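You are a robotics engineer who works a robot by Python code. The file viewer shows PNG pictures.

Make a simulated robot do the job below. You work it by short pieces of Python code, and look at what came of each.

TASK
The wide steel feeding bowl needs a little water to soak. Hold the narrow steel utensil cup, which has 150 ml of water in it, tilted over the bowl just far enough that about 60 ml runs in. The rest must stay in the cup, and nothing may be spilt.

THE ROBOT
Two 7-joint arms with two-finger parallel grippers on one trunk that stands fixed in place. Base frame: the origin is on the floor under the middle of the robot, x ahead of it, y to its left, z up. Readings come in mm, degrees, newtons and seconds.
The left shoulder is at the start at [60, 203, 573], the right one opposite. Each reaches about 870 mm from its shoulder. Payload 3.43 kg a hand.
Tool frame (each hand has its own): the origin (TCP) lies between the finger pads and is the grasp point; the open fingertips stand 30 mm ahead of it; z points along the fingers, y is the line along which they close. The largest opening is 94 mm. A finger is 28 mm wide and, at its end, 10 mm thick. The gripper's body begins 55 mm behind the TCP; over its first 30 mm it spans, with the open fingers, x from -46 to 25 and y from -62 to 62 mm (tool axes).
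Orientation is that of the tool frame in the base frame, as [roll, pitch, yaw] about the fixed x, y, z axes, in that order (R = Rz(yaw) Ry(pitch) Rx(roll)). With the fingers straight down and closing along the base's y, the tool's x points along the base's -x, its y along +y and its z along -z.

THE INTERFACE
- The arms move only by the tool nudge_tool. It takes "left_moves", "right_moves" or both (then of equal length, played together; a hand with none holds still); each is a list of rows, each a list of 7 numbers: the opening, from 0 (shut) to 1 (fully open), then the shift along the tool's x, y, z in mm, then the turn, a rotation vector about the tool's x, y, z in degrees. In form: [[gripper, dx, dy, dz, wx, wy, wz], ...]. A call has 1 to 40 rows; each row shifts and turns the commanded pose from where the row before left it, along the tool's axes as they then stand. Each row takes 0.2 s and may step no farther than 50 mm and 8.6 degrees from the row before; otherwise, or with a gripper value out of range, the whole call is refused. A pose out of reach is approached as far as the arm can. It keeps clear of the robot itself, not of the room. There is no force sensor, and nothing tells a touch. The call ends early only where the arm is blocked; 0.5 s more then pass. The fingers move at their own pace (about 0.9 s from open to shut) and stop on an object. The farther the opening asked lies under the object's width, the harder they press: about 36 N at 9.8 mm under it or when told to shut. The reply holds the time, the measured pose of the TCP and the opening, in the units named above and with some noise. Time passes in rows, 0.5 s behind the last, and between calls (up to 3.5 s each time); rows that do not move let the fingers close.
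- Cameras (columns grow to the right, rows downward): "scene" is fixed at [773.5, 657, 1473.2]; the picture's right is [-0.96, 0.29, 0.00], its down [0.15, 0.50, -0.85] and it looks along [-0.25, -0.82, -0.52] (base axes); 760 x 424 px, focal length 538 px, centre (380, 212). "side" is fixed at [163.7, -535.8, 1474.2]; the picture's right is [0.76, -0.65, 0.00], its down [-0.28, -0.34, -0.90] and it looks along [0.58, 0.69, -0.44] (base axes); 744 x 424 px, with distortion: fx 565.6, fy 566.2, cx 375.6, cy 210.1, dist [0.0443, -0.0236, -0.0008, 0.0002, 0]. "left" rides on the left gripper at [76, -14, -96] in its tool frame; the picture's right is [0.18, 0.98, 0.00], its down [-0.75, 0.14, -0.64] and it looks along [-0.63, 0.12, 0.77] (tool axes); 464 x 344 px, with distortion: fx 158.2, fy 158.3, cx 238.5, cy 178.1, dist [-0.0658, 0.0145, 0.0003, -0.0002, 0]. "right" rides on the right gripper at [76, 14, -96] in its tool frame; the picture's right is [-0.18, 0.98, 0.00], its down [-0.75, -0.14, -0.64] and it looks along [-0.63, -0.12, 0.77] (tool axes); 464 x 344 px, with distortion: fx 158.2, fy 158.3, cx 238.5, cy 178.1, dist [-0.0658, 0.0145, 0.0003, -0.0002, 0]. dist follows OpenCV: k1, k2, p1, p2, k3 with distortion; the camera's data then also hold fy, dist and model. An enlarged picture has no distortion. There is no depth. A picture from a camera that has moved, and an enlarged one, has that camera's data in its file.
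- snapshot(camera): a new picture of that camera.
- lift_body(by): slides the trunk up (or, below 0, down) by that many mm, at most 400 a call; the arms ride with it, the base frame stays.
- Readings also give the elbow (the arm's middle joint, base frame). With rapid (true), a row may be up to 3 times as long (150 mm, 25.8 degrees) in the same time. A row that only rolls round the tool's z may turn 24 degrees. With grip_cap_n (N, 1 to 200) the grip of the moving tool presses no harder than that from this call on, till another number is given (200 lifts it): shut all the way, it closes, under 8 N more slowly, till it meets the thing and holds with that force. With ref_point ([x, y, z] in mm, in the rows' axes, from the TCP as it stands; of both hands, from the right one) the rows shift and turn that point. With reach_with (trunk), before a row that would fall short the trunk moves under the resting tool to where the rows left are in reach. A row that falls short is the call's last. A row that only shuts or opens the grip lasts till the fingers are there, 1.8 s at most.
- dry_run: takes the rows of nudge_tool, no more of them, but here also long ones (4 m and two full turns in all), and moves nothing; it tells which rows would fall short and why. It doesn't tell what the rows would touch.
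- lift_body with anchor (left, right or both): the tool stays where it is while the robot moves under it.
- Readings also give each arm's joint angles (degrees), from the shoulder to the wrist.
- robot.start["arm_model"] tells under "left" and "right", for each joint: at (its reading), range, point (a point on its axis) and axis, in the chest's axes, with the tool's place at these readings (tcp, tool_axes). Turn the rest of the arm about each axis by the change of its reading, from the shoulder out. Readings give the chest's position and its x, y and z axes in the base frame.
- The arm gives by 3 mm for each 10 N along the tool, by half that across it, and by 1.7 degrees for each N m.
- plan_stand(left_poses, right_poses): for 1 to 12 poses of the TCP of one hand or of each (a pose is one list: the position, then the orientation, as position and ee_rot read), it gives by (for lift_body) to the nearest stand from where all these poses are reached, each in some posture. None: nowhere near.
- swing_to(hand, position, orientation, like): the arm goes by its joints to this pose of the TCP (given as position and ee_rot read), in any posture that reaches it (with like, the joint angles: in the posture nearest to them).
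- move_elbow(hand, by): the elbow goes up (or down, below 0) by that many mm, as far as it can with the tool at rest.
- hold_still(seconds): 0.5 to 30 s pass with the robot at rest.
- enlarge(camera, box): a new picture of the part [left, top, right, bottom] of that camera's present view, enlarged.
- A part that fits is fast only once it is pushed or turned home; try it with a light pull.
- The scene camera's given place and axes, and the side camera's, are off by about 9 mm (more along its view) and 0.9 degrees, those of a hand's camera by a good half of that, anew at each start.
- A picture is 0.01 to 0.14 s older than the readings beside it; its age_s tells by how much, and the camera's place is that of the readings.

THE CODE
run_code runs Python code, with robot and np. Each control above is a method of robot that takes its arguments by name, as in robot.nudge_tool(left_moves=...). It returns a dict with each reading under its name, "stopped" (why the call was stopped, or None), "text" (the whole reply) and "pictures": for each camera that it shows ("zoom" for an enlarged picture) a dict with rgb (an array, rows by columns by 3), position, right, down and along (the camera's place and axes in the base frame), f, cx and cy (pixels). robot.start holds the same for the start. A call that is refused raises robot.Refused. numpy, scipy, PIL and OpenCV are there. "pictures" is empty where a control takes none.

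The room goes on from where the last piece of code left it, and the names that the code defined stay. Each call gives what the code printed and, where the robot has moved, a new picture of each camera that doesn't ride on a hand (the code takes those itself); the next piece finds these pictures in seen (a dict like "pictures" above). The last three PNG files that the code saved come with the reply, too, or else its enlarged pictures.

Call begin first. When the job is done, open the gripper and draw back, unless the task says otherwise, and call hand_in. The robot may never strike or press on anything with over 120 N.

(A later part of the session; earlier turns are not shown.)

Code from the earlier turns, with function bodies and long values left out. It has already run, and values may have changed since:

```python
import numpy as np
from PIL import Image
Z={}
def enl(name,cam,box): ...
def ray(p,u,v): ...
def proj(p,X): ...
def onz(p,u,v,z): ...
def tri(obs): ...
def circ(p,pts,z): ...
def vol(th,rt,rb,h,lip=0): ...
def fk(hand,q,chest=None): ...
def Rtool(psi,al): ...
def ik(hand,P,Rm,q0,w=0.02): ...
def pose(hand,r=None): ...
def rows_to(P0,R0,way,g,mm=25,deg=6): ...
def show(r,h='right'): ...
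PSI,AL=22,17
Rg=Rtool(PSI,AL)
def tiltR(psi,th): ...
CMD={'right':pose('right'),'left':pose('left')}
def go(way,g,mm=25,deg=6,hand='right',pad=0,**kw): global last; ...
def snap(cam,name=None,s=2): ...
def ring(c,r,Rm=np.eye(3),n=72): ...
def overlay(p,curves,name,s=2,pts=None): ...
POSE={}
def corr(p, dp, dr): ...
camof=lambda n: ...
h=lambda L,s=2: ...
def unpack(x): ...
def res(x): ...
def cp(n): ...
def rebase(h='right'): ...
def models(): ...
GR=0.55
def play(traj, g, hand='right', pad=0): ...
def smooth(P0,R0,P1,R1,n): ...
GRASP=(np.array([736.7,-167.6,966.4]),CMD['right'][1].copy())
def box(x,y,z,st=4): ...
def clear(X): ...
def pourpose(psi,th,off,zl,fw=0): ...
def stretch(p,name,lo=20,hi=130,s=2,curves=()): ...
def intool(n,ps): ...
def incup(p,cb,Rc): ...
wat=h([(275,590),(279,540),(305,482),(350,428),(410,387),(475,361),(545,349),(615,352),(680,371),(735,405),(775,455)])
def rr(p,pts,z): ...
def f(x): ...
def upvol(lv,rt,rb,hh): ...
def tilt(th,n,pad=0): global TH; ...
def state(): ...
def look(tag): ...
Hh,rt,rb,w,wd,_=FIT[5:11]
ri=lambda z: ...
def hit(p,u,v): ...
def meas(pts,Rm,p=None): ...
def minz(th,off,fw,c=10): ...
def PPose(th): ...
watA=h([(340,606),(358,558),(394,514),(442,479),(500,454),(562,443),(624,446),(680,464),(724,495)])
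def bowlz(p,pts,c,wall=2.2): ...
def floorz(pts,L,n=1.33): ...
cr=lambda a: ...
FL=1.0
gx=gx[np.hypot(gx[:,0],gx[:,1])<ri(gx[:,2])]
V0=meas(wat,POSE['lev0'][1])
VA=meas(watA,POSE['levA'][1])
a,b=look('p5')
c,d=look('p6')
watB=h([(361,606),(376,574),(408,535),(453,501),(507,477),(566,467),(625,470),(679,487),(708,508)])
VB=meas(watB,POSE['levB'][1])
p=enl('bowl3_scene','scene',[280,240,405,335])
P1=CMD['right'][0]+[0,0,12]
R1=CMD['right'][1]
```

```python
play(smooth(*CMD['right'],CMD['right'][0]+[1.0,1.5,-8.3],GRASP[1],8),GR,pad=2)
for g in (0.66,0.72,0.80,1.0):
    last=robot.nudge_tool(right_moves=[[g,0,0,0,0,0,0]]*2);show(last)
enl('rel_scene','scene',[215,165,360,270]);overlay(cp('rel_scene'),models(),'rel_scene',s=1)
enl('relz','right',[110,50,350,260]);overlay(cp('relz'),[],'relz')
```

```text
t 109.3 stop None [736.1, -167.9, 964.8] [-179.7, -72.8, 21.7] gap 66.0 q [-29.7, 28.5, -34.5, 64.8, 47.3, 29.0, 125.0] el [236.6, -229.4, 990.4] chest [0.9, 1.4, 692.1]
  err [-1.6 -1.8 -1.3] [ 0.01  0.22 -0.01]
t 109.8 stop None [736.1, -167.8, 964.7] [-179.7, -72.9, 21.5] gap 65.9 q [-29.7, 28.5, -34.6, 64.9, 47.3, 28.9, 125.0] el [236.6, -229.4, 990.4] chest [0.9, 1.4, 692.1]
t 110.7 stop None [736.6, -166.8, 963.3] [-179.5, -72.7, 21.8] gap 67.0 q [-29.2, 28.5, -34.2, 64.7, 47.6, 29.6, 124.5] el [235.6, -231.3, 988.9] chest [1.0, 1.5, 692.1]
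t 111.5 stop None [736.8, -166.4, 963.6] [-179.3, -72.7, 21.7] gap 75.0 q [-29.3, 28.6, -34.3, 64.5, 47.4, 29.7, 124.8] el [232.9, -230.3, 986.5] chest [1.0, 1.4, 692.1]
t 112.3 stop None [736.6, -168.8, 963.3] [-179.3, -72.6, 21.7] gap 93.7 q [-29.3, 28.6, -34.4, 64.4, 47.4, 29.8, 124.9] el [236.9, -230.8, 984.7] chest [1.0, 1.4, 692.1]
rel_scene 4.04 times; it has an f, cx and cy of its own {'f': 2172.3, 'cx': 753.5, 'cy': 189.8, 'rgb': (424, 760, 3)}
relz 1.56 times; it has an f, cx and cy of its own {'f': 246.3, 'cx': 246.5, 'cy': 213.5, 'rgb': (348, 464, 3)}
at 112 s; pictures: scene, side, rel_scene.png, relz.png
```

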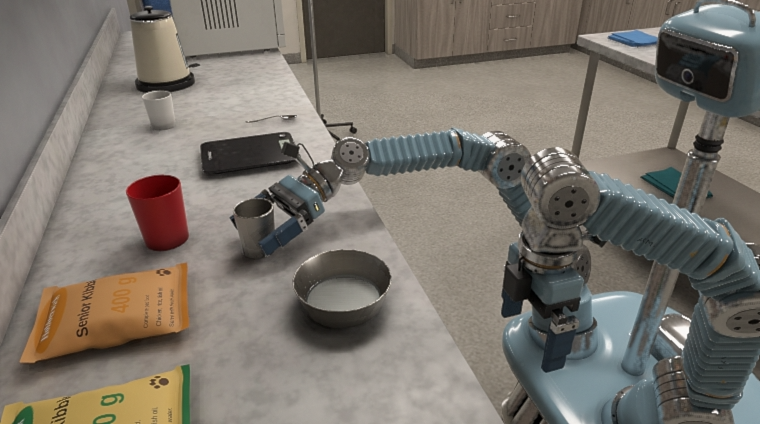

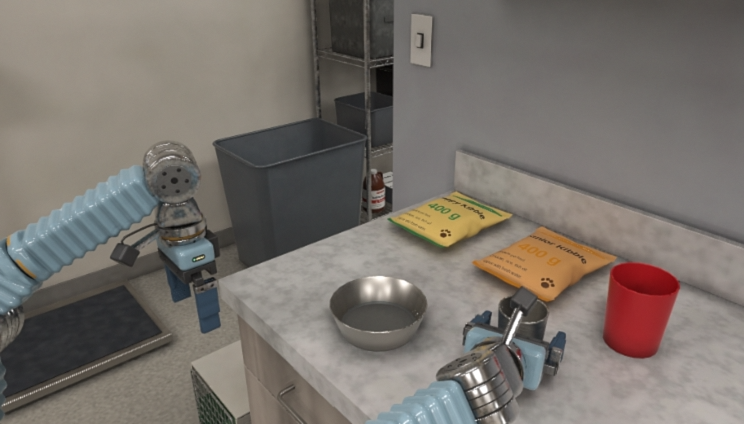

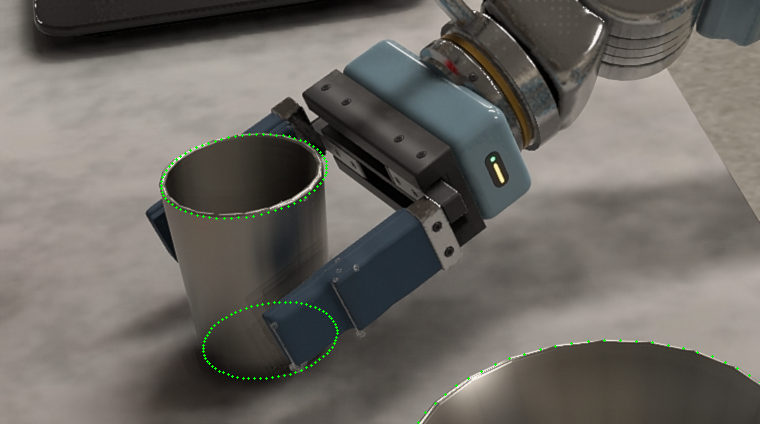

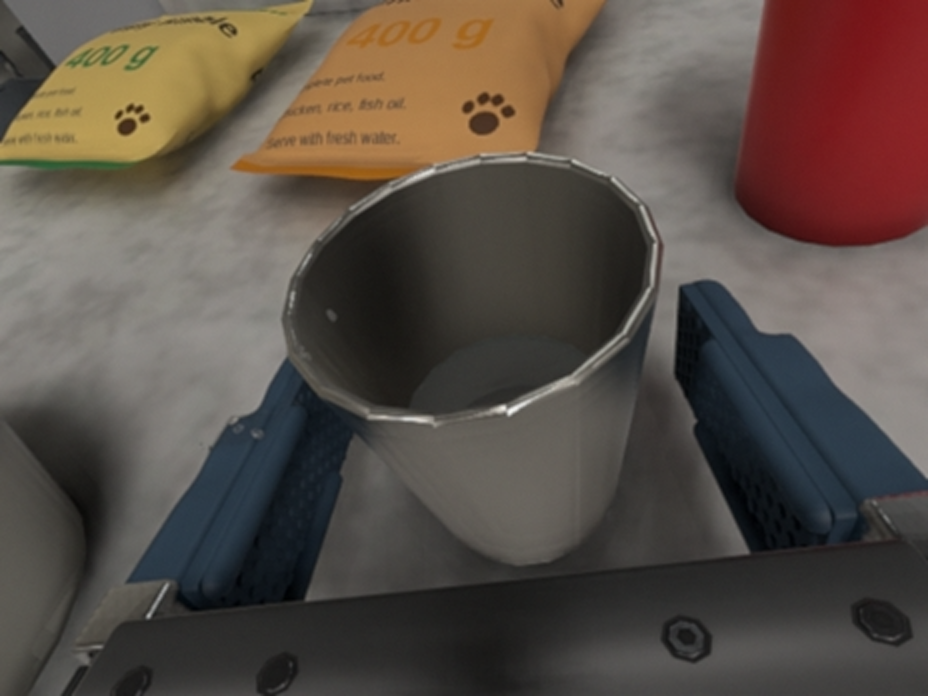

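```python
P0,R0=CMD['right']
play(smooth(P0,R0,P0-Rg[:,2]*95,R0,12),1)
play(smooth(*CMD['right'],np.array([590,-250,1050]),Rtool(PSI,30),14),1,pad=2)
last=robot.hold_still(seconds=2)
p=enl('end_scene','scene',[220,180,410,340]);overlay(p,[],'end_scene')
p=enl('end_side','side',[315,255,565,385]);overlay(p,[],'end_side')
p=enl('end_h','right',[40,10,320,220]);overlay(p,[],'end_h')
```

```text
t 115.5 stop None [652.8, -201.7, 993.0] [-179.3, -72.7, 21.6] gap 93.7 q [-39.4, 12.1, -39.1, 80.4, 36.7, 27.6, 127.8] el [151.4, -271.5, 1018.2] chest [0.8, 1.3, 692.1]
  err [-0.7 -1.6 -0.9] [0.08 0.36 0.27]
t 118.8 stop None [587.6, -250.9, 1048.3] [-179.6, -60.2, 21.8] gap 93.7 q [-46.7, 9.1, -48.0, 64.8, 15.5, 55.0, 147.5] el [131.0, -280.4, 1019.9] chest [0.7, 1.3, 692.1]
  err [-2.4 -0.9 -1.7] [ 0.26 -0.11  0.15]
end_scene 2.65 times; it has an f, cx and cy of its own {'f': 1425.6, 'cx': 552.2, 'cy': 84.8, 'rgb': (424, 760, 3)}
end_side 2.99 times; it has an f, cx and cy of its own {'f': 1689.6, 'cx': 180.8, 'cy': -115.1, 'rgb': (423, 744, 3)}
end_h 1.54 times; it has an f, cx and cy of its own {'f': 243.2, 'cx': 329.2, 'cy': 278.1, 'rgb': (348, 464, 3)}
at 121 s; pictures: scene, side, end_scene.png, end_side.png, end_h.png
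```

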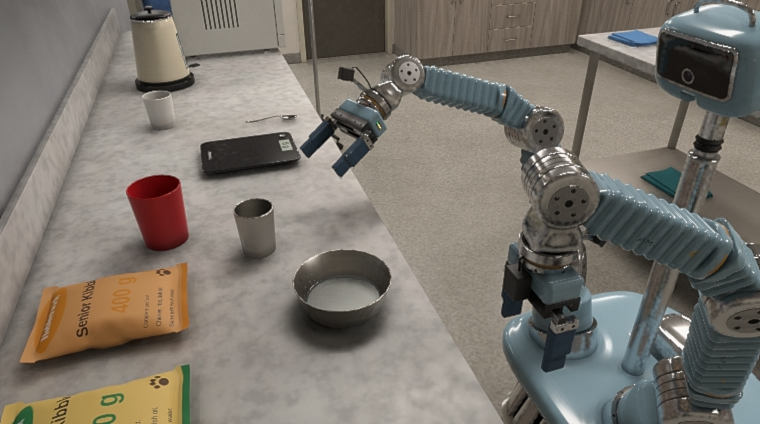

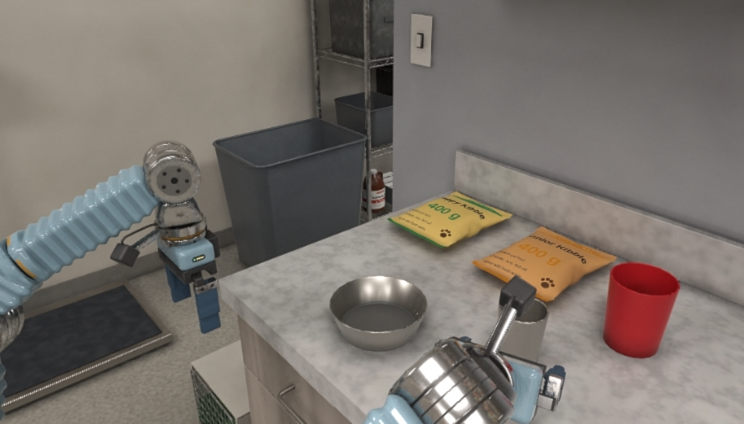

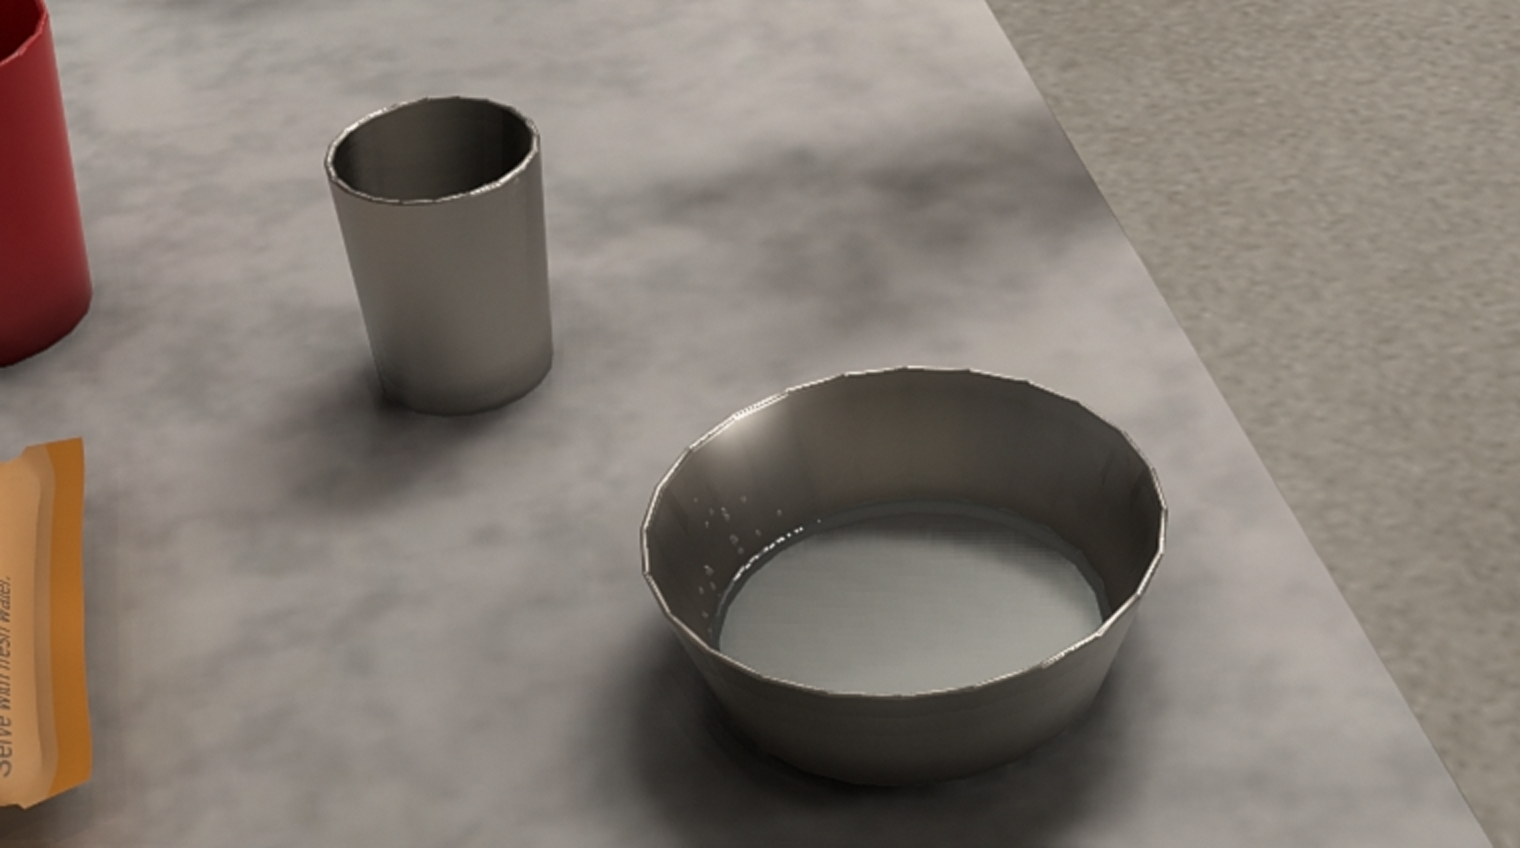

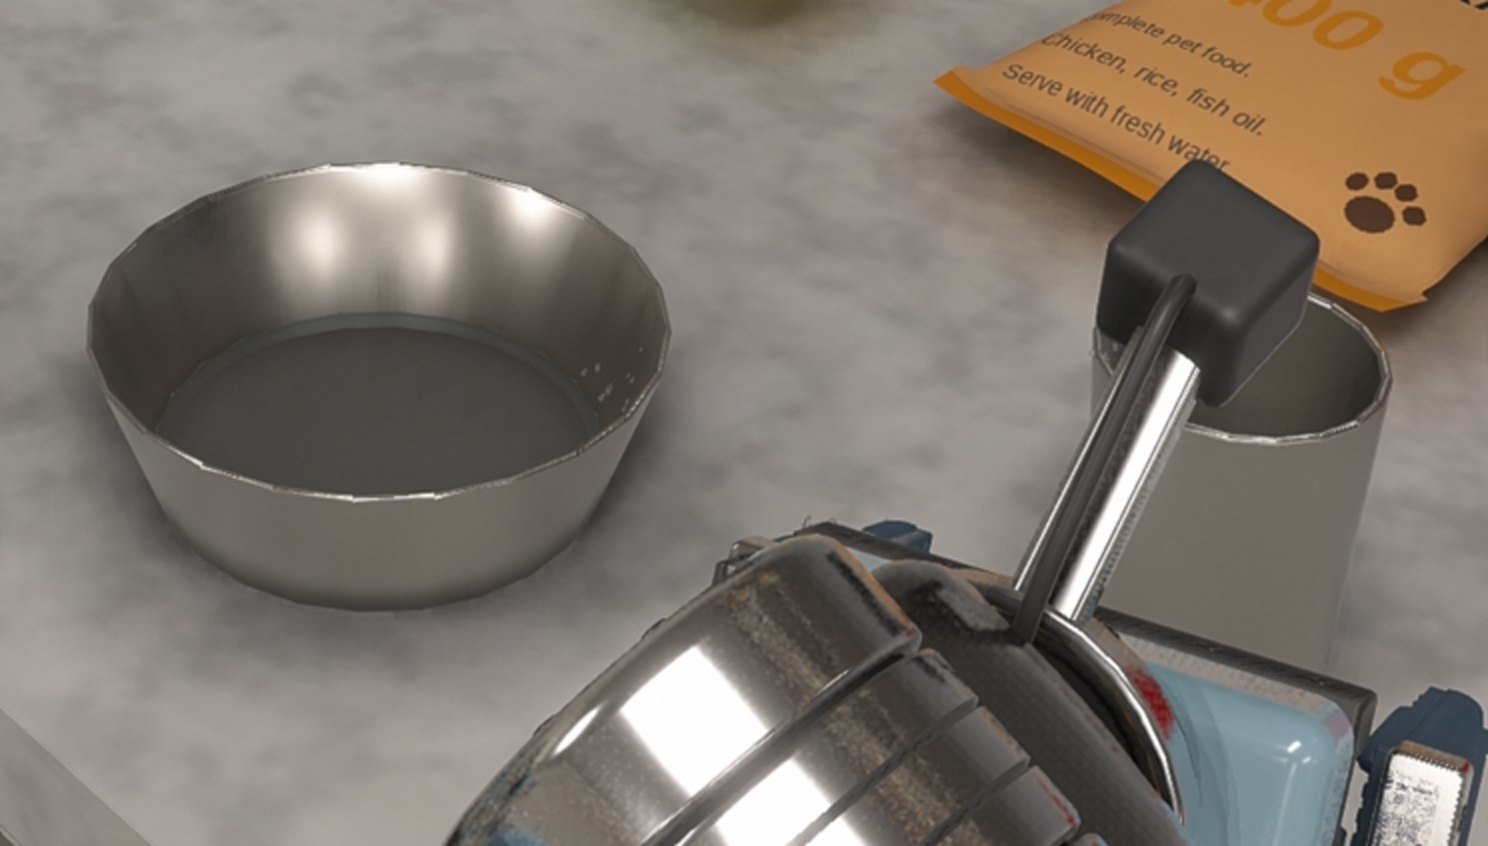

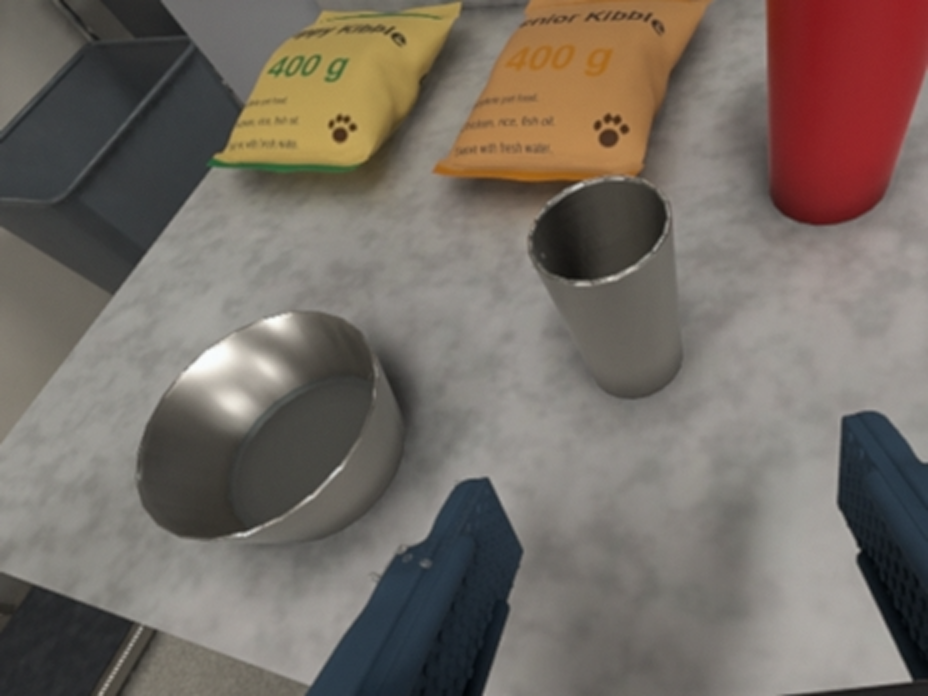

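Request:
hand_in()

```text
Handed in.
```

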